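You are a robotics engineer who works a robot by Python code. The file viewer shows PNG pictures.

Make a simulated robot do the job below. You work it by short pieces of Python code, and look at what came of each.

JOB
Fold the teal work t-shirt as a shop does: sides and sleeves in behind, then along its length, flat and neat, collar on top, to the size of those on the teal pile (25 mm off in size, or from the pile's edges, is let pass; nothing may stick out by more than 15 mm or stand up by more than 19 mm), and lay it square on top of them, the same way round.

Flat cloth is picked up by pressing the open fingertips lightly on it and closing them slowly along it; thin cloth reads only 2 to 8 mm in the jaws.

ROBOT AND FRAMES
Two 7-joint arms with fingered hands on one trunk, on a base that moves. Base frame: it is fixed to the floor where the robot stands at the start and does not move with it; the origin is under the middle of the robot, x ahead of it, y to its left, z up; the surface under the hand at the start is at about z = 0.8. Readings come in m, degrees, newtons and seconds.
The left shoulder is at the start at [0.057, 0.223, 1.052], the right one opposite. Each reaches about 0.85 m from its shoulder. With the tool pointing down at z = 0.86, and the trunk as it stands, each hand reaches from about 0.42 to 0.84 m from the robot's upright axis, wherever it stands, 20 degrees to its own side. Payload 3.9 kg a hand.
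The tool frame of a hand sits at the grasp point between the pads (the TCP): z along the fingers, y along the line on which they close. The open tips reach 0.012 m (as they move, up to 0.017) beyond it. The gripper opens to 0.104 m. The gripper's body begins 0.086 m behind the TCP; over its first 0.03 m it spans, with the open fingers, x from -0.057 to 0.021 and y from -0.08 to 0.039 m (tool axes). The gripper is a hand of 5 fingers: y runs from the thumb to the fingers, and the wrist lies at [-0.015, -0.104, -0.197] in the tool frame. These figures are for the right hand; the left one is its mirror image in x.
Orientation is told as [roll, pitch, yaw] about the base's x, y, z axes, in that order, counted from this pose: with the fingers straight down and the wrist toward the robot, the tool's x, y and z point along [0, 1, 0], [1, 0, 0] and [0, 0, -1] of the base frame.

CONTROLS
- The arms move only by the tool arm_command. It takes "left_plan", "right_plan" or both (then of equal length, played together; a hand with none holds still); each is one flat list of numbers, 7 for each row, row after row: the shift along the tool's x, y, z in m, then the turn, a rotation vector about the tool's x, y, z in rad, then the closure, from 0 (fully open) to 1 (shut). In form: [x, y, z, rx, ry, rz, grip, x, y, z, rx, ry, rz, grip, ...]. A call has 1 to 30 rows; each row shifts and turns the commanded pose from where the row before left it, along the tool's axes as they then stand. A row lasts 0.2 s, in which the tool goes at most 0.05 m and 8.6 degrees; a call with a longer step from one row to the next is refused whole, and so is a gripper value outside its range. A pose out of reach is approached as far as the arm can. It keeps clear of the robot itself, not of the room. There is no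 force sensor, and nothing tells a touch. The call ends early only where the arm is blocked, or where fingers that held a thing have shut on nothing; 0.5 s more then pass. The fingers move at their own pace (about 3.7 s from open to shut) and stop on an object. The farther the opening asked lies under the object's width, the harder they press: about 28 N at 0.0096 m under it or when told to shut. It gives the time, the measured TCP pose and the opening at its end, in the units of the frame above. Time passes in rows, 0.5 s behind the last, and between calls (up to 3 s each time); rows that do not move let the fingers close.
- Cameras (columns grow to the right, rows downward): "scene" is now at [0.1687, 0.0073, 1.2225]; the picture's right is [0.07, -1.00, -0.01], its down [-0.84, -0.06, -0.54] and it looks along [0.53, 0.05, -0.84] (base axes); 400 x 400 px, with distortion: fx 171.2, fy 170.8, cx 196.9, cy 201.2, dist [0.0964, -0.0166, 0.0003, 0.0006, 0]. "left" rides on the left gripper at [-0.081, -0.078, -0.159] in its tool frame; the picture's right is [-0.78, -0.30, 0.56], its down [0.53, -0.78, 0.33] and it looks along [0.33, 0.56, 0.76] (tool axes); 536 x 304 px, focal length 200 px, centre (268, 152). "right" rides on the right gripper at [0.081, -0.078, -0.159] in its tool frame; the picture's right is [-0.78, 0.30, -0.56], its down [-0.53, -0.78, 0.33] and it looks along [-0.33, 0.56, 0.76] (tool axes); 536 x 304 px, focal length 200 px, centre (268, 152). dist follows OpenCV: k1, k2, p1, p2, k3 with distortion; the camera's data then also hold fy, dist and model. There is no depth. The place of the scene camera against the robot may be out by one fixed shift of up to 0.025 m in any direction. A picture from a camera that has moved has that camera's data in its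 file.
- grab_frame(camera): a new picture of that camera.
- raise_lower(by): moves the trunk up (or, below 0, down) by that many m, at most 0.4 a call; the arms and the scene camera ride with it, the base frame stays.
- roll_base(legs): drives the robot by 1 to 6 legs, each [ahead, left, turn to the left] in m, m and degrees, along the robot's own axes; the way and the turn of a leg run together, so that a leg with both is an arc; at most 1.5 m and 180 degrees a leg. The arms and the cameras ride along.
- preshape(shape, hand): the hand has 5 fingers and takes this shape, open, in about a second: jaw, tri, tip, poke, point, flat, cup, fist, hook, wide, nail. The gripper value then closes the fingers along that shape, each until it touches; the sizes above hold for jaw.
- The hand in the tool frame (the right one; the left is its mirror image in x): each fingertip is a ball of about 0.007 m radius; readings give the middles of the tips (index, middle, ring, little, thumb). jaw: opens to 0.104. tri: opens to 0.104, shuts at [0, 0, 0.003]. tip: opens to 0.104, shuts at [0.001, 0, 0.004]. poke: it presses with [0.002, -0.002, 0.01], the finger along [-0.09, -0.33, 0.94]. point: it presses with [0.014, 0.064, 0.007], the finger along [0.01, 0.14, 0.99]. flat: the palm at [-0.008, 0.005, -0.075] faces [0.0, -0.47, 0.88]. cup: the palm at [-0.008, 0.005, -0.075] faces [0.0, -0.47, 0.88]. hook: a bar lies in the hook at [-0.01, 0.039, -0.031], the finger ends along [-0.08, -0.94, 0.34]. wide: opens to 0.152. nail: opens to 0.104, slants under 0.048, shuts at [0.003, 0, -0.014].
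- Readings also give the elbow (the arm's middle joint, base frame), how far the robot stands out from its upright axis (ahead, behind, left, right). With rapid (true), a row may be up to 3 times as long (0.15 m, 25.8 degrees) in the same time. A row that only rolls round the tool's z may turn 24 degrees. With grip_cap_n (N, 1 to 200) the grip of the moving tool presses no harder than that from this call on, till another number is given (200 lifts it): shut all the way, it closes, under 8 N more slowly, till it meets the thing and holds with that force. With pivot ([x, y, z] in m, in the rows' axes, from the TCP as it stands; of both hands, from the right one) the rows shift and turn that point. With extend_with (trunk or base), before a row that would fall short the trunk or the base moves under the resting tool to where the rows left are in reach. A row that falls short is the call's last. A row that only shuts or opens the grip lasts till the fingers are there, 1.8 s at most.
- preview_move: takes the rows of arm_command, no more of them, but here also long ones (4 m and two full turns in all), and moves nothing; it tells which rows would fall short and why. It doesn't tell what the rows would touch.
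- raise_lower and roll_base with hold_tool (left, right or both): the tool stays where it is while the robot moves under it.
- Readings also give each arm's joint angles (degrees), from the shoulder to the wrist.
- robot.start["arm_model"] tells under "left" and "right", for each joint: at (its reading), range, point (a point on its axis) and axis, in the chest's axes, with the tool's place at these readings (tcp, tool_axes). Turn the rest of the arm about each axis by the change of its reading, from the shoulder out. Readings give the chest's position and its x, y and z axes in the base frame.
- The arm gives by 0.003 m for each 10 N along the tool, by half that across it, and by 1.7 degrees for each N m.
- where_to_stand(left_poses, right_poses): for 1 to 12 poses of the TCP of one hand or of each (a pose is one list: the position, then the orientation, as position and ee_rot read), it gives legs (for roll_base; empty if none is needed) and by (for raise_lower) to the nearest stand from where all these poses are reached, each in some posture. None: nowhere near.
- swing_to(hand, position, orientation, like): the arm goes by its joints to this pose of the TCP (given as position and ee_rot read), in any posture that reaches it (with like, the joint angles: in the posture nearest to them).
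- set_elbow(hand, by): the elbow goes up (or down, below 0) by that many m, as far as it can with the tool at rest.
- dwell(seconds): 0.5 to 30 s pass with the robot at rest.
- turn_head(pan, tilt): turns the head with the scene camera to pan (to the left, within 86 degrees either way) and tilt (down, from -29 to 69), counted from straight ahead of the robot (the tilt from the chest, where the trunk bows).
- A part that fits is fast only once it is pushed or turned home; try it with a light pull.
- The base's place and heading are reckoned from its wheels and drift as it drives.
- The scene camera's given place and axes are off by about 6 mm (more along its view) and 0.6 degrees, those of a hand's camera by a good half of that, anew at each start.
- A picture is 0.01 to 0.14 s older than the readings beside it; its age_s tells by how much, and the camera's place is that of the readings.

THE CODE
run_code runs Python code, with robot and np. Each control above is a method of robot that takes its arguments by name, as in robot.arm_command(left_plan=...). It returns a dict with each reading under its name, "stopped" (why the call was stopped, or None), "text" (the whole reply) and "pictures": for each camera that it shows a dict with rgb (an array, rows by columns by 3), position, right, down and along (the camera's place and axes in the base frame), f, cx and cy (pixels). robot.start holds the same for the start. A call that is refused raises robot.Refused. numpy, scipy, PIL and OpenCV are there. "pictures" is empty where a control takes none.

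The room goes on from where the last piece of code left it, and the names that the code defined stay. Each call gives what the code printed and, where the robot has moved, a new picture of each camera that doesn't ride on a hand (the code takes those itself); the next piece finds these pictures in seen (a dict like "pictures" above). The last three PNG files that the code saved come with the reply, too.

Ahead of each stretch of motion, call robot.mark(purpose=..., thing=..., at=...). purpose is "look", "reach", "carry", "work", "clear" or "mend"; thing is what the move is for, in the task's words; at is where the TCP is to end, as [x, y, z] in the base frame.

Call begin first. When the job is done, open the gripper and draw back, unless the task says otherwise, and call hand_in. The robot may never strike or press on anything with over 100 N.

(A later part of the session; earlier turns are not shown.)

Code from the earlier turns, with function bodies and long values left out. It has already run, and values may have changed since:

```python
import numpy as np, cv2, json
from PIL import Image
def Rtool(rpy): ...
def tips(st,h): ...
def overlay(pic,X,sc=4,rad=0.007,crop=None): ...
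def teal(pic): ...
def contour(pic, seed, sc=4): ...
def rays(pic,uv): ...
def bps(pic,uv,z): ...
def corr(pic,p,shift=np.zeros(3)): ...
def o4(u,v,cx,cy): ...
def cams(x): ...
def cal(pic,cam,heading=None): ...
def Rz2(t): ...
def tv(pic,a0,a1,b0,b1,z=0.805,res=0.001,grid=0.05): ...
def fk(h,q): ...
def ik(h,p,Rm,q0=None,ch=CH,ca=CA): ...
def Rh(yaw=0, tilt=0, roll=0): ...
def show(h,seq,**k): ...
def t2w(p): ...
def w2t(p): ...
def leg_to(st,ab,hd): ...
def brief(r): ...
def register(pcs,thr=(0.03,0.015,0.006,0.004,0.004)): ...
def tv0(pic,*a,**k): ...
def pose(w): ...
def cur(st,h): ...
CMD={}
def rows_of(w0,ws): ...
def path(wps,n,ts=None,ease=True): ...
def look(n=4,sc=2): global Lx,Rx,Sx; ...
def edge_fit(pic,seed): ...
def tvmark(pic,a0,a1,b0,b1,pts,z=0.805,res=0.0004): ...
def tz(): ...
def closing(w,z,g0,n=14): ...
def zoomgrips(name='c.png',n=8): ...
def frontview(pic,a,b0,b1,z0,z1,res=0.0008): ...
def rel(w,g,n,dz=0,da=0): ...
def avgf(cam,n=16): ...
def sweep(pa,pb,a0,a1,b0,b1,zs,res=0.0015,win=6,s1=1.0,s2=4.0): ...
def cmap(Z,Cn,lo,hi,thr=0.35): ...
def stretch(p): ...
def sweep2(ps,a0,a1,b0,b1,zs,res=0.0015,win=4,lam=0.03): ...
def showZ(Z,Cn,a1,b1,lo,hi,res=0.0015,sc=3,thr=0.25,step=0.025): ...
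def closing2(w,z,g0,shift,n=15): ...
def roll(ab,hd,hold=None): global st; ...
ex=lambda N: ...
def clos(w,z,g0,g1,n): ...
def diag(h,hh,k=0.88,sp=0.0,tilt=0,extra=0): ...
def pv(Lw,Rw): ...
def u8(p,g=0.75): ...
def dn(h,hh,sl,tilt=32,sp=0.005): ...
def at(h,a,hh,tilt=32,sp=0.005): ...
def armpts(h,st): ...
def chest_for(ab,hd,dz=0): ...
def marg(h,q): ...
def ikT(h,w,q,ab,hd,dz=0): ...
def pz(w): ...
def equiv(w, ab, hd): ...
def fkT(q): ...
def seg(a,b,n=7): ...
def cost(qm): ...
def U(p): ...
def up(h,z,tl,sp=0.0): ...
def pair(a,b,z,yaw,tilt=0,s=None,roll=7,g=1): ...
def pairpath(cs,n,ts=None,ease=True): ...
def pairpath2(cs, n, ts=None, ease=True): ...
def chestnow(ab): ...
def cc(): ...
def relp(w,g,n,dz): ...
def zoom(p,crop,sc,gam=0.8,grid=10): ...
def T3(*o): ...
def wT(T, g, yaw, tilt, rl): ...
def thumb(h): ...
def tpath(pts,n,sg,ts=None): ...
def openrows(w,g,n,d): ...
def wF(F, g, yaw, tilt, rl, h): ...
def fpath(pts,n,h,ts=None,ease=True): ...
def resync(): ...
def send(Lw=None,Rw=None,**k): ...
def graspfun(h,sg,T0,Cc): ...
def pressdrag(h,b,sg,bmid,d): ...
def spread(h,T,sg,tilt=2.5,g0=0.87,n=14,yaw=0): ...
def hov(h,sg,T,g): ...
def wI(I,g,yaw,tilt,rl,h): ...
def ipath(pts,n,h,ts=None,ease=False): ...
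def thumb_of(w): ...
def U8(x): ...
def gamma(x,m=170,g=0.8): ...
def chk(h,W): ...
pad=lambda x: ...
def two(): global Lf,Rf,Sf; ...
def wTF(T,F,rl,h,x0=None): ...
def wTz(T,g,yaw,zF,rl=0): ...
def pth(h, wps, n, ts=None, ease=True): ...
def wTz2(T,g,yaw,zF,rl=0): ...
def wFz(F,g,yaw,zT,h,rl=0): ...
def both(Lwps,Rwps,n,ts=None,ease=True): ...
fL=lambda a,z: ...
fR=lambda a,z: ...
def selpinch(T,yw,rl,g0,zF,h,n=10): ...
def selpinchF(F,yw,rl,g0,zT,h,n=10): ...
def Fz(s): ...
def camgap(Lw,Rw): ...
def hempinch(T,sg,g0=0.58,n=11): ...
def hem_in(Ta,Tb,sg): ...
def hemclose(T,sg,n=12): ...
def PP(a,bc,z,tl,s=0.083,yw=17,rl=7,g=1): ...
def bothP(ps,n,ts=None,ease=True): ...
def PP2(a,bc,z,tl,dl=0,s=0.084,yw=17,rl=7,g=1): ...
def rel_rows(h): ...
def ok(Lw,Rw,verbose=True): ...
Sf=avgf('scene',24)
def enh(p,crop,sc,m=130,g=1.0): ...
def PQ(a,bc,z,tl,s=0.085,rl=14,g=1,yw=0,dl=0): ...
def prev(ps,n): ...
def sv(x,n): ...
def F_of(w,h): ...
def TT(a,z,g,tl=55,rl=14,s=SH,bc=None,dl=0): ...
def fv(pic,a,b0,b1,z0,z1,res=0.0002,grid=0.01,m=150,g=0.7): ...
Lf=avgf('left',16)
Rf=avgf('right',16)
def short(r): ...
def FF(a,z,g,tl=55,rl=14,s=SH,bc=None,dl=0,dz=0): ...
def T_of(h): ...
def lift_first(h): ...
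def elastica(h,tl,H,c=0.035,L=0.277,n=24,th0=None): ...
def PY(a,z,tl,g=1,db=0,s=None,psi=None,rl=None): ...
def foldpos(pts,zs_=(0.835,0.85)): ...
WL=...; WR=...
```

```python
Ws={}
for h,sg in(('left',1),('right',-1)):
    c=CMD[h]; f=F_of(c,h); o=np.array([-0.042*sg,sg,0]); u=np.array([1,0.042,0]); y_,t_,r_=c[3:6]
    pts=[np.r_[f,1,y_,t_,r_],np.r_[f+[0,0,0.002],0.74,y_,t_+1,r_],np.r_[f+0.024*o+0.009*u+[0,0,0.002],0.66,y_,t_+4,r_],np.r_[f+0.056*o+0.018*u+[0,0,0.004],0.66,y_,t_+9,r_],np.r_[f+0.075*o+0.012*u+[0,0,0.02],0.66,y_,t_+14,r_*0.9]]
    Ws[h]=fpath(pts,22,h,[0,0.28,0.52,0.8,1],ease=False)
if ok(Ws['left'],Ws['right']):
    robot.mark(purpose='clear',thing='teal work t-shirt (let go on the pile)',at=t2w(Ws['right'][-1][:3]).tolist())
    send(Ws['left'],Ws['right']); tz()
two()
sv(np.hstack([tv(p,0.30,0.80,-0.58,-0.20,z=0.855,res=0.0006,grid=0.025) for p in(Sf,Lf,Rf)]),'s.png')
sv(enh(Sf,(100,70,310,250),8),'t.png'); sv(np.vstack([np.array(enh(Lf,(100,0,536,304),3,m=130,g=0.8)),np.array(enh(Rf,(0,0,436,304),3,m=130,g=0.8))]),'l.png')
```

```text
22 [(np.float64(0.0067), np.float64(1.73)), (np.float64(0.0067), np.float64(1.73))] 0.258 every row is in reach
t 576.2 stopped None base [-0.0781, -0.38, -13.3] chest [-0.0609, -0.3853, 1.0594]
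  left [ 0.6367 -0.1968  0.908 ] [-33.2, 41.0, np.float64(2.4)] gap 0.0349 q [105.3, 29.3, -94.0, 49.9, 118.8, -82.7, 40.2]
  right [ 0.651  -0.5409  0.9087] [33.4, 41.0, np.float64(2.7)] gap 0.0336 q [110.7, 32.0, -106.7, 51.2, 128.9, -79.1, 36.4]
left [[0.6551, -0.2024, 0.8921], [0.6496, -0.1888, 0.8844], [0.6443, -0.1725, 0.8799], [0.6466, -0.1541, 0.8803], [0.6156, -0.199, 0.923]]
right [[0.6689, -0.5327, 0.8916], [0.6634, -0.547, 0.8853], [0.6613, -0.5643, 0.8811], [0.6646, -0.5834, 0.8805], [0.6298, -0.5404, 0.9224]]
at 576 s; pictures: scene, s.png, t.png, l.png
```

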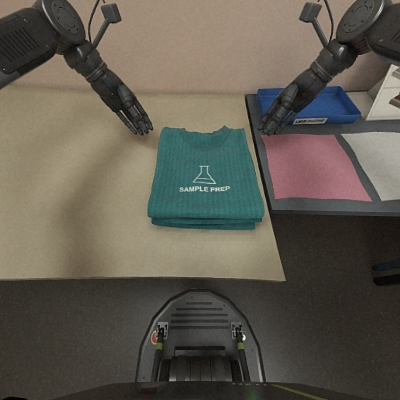

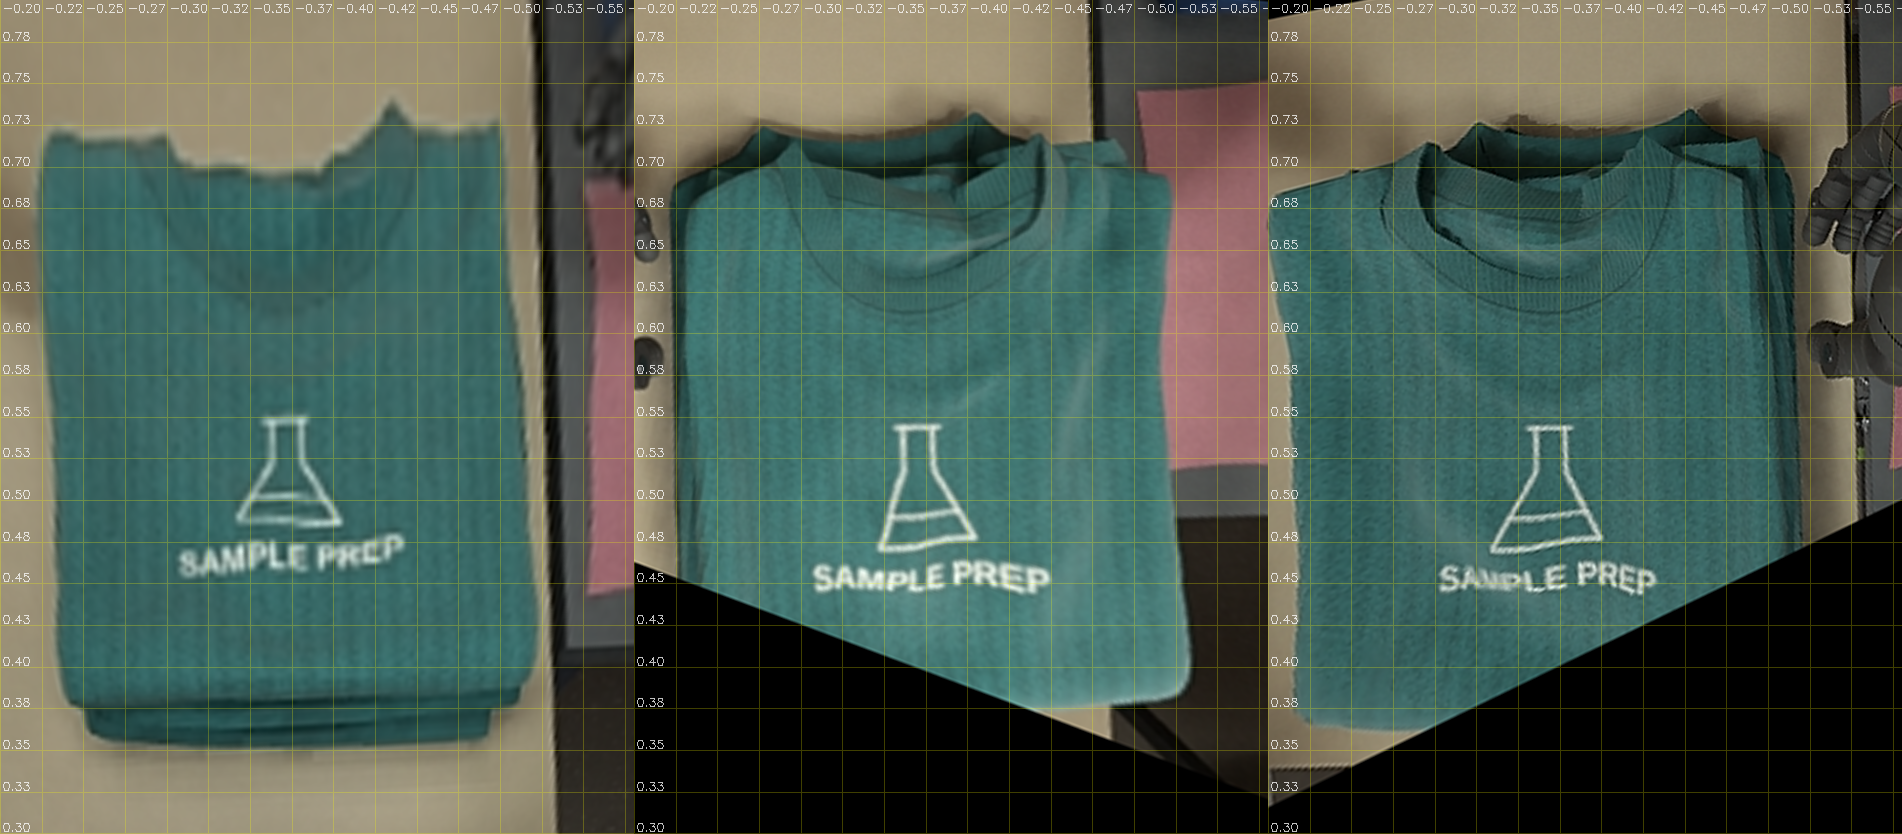

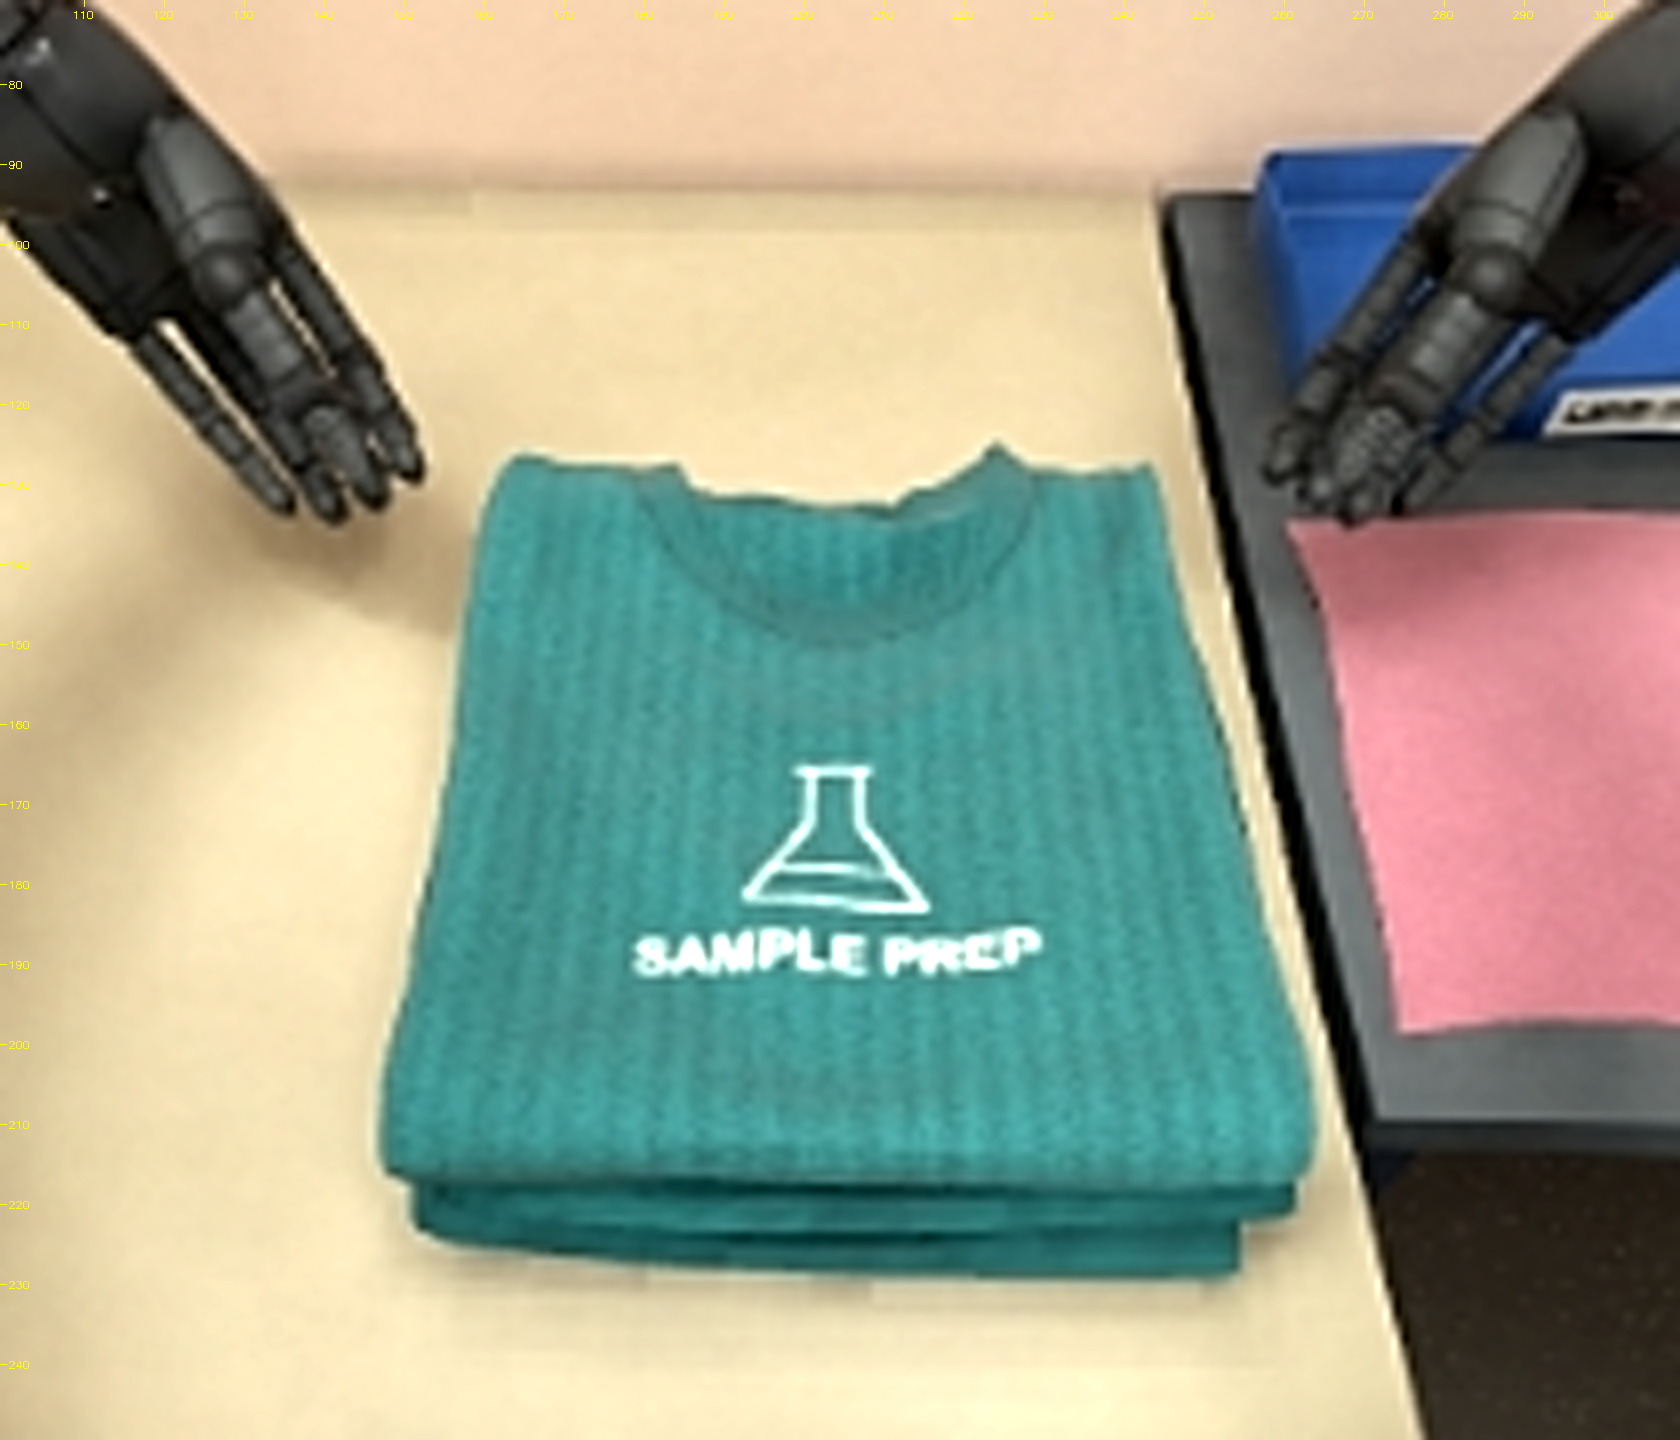

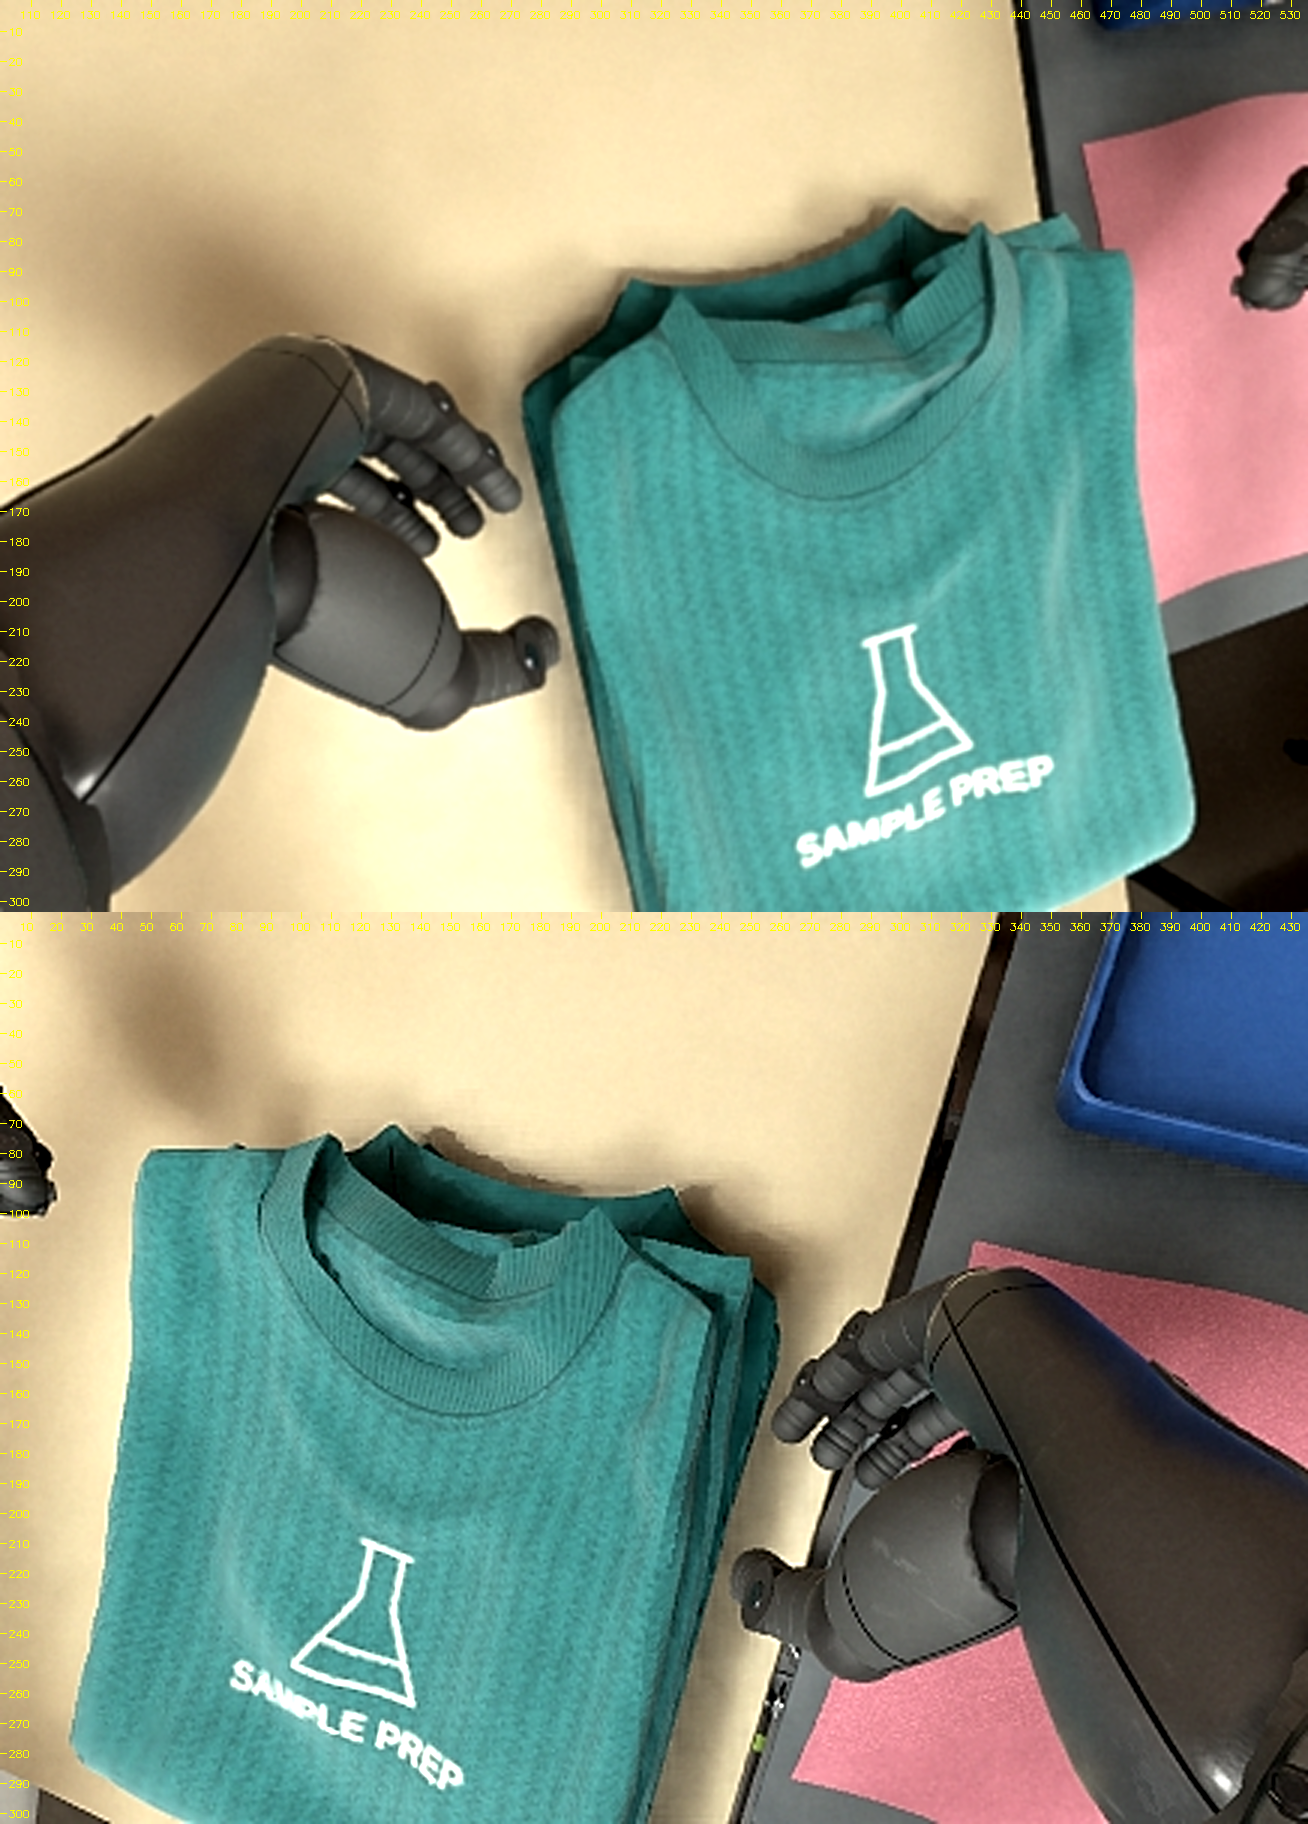

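```python
zs2=np.arange(0.825,0.90,0.001)
Z,Cn=sweep2([Rf,Lf],0.37,0.745,-0.54,-0.21,zs2,res=0.001,win=4,lam=0.01)
Image.fromarray(showZ(Z,Cn,0.745,-0.21,0.84,0.885,res=0.001,sc=4,step=0.0125,thr=0.2)).save('z.png')
print('neckL',T3((Lf,326.5,96.5),(Rf,109.5,73.5),(Sf,184,127.5)))
print('neckR',T3((Lf,426.5,74),(Rf,199,98.5),(Sf,224,124.7)))
print('shL',T3((Lf,285,135),(Rf,49,79.5),(Sf,164,126.5)))
print('shR',T3((Lf,475.5,84),(Rf,238,133),(Sf,243.3,127.5)))
print('hemR',T3((Lf,454,71),(Rf,250,115)))
print('pile neckL',T3((Lf,310,92.5),(Rf,131,70.5)),'pile neckR',T3((Lf,401,69),(Rf,223.5,91.5)))
sv(enh(Lf,(260,50,500,190),7,m=130,g=0.8),'l.png'); sv(enh(Rf,(35,55,275,195),7,m=130,g=0.8),'r.png')
```

```text
neckL (array([ 0.7156, -0.298 ,  0.8565]), [array([ 1.1, -0.1]), array([ 0.2, -0.5]), array([-0.4,  0.2])])
neckR (array([ 0.7188, -0.432 ,  0.8671]), [array([ 1.5, -0.8]), array([-0.6, -0.8]), array([-0.1,  0.7])])
shL (array([ 0.6843, -0.2353,  0.8769]), [array([ 3.6, -3.4]), array([-1. ,  0.2]), array([-1.3,  0.9])])
shR (array([ 0.6943, -0.4914,  0.8763]), [array([ 0.7, -1.2]), array([-0.8,  0.3]), array([0. , 0.4])])
hemR (array([ 0.7173, -0.4923,  0.8512]), [array([-0.1, -0.4]), array([-0.1,  0.4])])
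pile neckL (array([ 0.729 , -0.2917,  0.8206]), [array([-0., -0.]), array([-0., -0.])]) pile neckR (array([ 0.738 , -0.4387,  0.821 ]), [array([-0. , -0.2]), array([-0.1,  0.2])])
at 576 s; pictures: z.png, l.png, r.png
```

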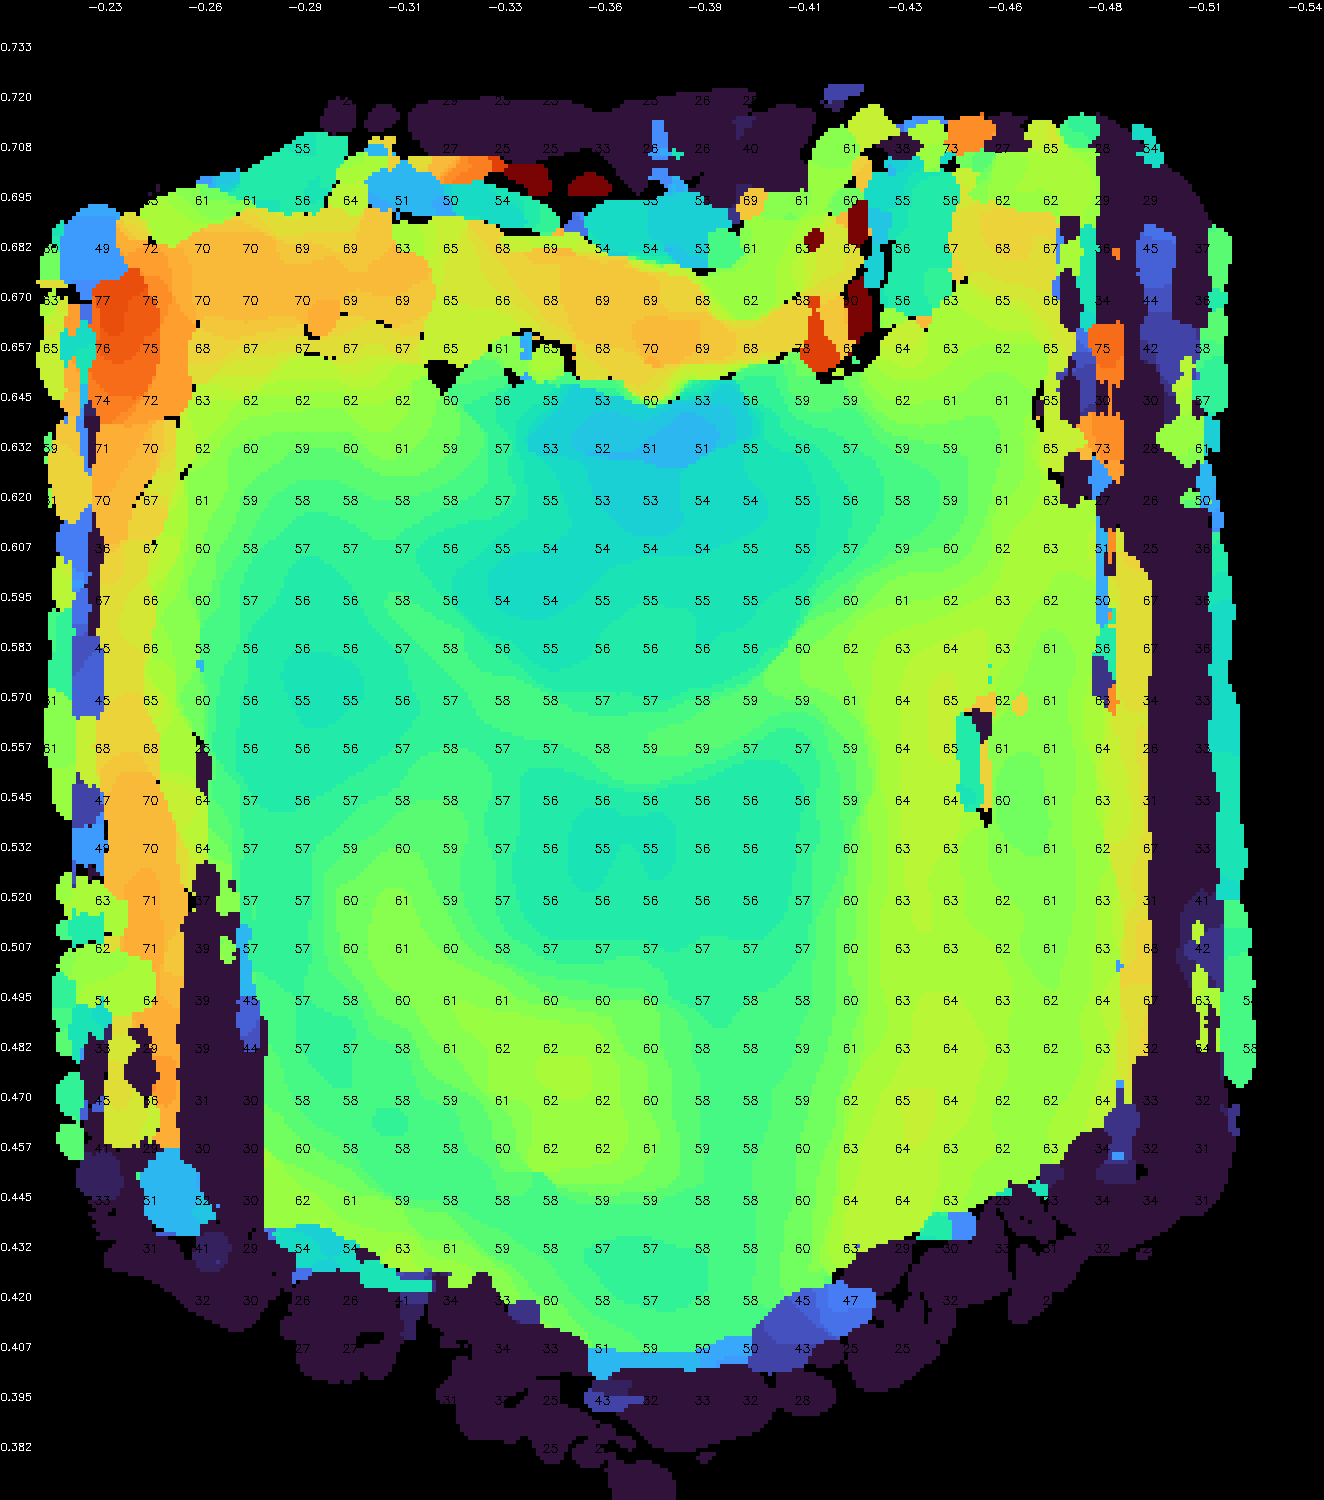

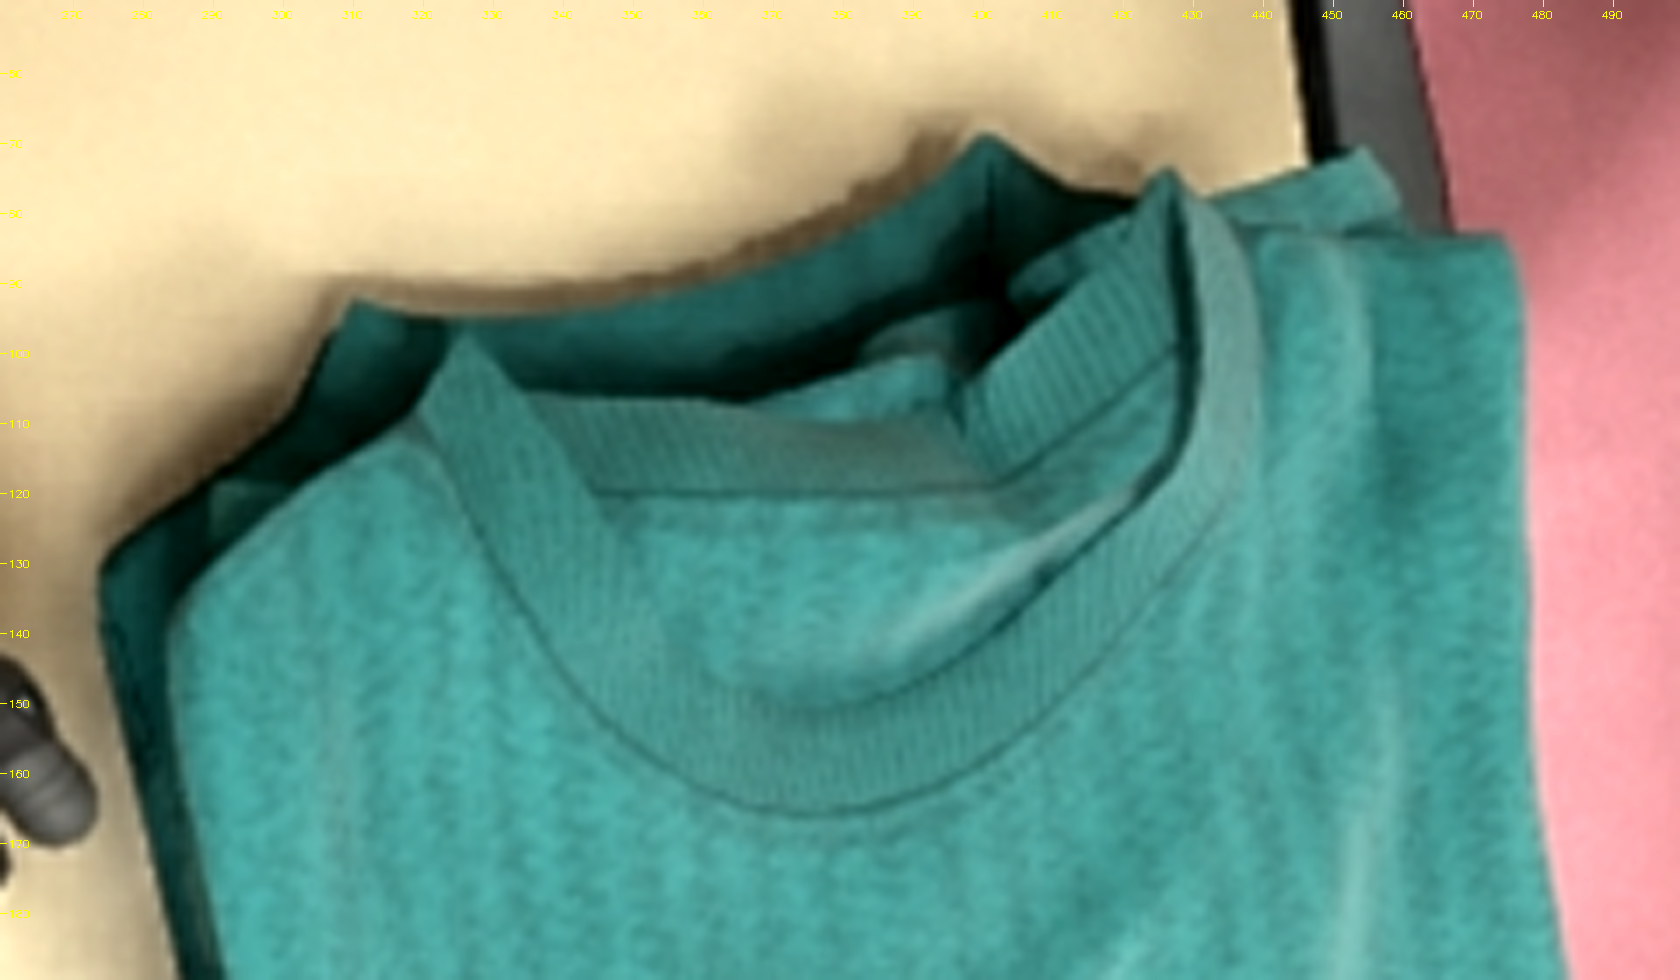

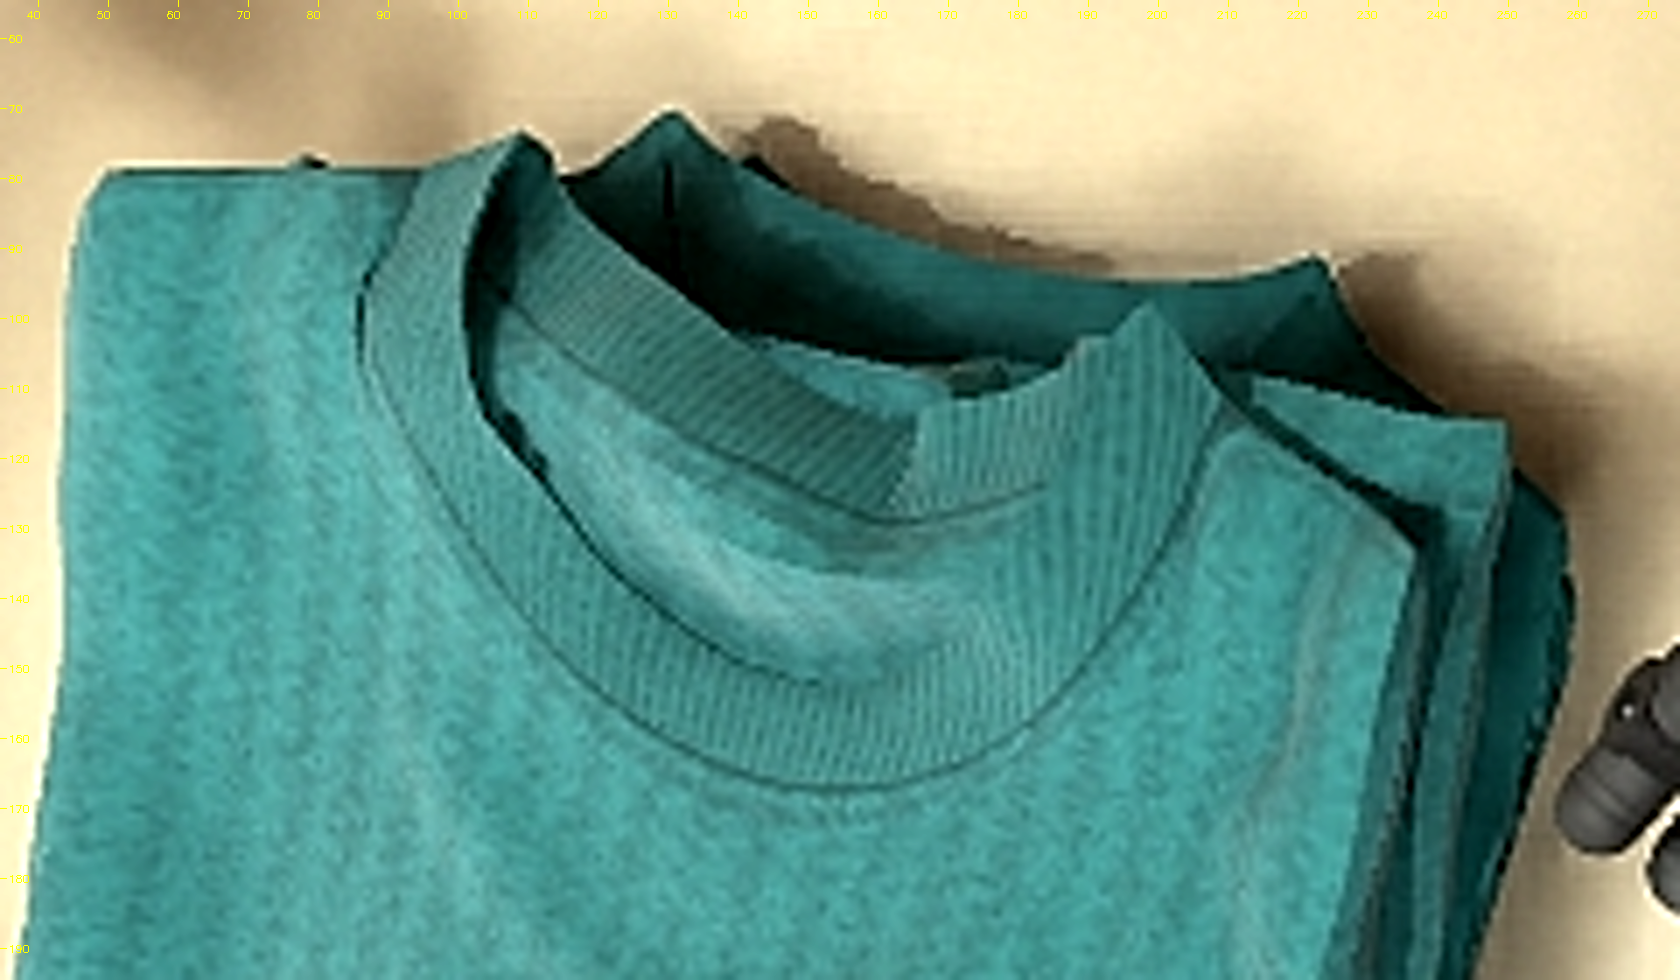

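```python
yl,yr=-24,31
SL=[[0.575,-0.287,0.880,0.45,yl,-12,-7],[0.595,-0.286,0.8670,0.45,yl,-12,-7],[0.66,-0.282,0.8665,0.45,yl,-12,-7],[0.695,-0.280,0.8640,0.45,yl,-12,-7],[0.725,-0.278,0.8650,0.45,yl,-12,-7],[0.735,-0.275,0.89,0.45,yl,-12,-7]]
SR=[[0.575,-0.388,0.880,0.45,yr,-12,7],[0.595,-0.387,0.8650,0.45,yr,-12,7],[0.66,-0.383,0.8615,0.45,yr,-12,7],[0.695,-0.381,0.8590,0.45,yr,-12,7],[0.725,-0.380,0.8600,0.45,yr,-12,7],[0.735,-0.385,0.89,0.45,yr,-12,7]]
ts_=[0,0.14,0.5,0.7,0.87,1]
BL=fpath(SL,22,'left',ts_,ease=False); BR=fpath(SR,22,'right',ts_,ease=False)
l0=wF(SL[0][:3],0.45,*SL[0][4:7],'left'); r0=wF(SR[0][:3],0.45,*SR[0][4:7],'right')
ml=(CMD['left']+l0)/2+[0,0,0.028,0,0,0,0]; mr=(CMD['right']+r0)/2+[0,0,0.028,0,0,0,0]
AL,AR=both([ml,l0],[mr,r0],12,ts=[0,0.5,1])
print(camgap(AL,AR),camgap(BL,BR), thumb_of(BL[8]).round(3),thumb_of(BR[8]).round(3))
print(robot.preview_move(left_plan=rows_of(CMD['left'],np.vstack([AL[2::3],BL[1::2]])),right_plan=rows_of(CMD['right'],np.vstack([AR[2::3],BR[1::2]])))['text'][:400])
```

```text
0.059 0.059 [ 0.578 -0.257  0.883] [ 0.582 -0.418  0.879]
every row is in reach
left fingertips at the last pose, as now bent (base frame): [[0.617, -0.474, 0.893], [0.627, -0.46, 0.891], [0.639, -0.447, 0.893], [0.652, -0.438, 0.903], [0.583, -0.437, 0.904]]
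right fingertips at the last pose, as now bent (base frame): [[0.586, -0.573, 0.893], [0.589, -0.59, 0.892], [0.595, -0.607, 0.893], [0.603, -0.621, 0.903], [0.541, -0.593, 0.904]]
at 576 s; pictures: scene
```

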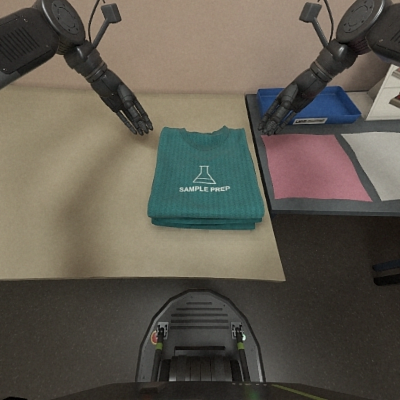

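```python
for S_,y_,r_ in((SL,-28,-8),(SR,34,8)):
    for p in S_: p[4]=y_; p[6]=r_; p[5]=-13
BL=fpath(SL,22,'left',ts_,ease=False); BR=fpath(SR,22,'right',ts_,ease=False)
l0=wF(SL[0][:3],0.45,*SL[0][4:7],'left'); r0=wF(SR[0][:3],0.45,*SR[0][4:7],'right')
ml=(CMD['left']+l0)/2+[0,0,0.028,0,0,0,0]; mr=(CMD['right']+r0)/2+[0,0,0.028,0,0,0,0]
AL,AR=both([ml,l0],[mr,r0],12,ts=[0,0.5,1])
if ok(AL,AR) and camgap(BL,BR)>0.065:
    robot.mark(purpose='work',thing='teal work t-shirt (smooth the collar end on the pile)',at=t2w(BR[-1][:3]).tolist())
    send(AL,AR)
    if ok(BL,BR): send(BL,BR)
two()
sv(enh(Sf,(100,70,310,250),8),'t.png'); sv(np.vstack([np.array(enh(Lf,(100,0,536,304),3,m=130,g=0.8)),np.array(enh(Rf,(0,0,436,304),3,m=130,g=0.8))]),'l.png')
Z,Cn=sweep2([Rf,Lf],0.50,0.745,-0.54,-0.21,zs2,res=0.001,win=4,lam=0.01)
Image.fromarray(showZ(Z,Cn,0.745,-0.21,0.84,0.885,res=0.001,sc=4,step=0.0125,thr=0.2)).save('z.png')
```

```text
12 [(np.float64(0.0138), np.float64(6.09)), (np.float64(0.019), np.float64(6.19))] 0.072 every row is in reach
t 579.6 stopped None base [-0.078, -0.38, -13.3] chest [-0.0623, -0.3846, 1.061]
  left [ 0.5433 -0.2724  0.8922] [-8.0, 13.2, np.float64(-28.0)] gap 0.0565 q [112.6, 37.1, -99.2, 98.1, 93.9, -63.4, 34.0]
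  right [ 0.5464 -0.4052  0.892 ] [8.0, 13.1, np.float64(34.1)] gap 0.0556 q [122.2, 28.9, -112.1, 96.9, 100.8, -53.8, 37.8]
22 [(np.float64(0.0124), np.float64(0.0)), (np.float64(0.015), np.float64(0.0))] 0.072 every row is in reach
t 584.5 stopped None base [-0.0781, -0.38, -13.3] chest [-0.0609, -0.3851, 1.0599]
  left [ 0.7039 -0.2615  0.9022] [-8.0, 13.1, np.float64(-28.1)] gap 0.0565 q [106.1, 14.0, -92.1, 42.6, 102.5, -70.7, 0.0]
  right [ 0.7066 -0.4026  0.902 ] [8.1, 13.1, np.float64(34.1)] gap 0.0556 q [110.4, 9.5, -104.3, 42.1, 113.5, -65.6, 2.1]
at 584 s; pictures: scene, t.png, l.png, z.png
```

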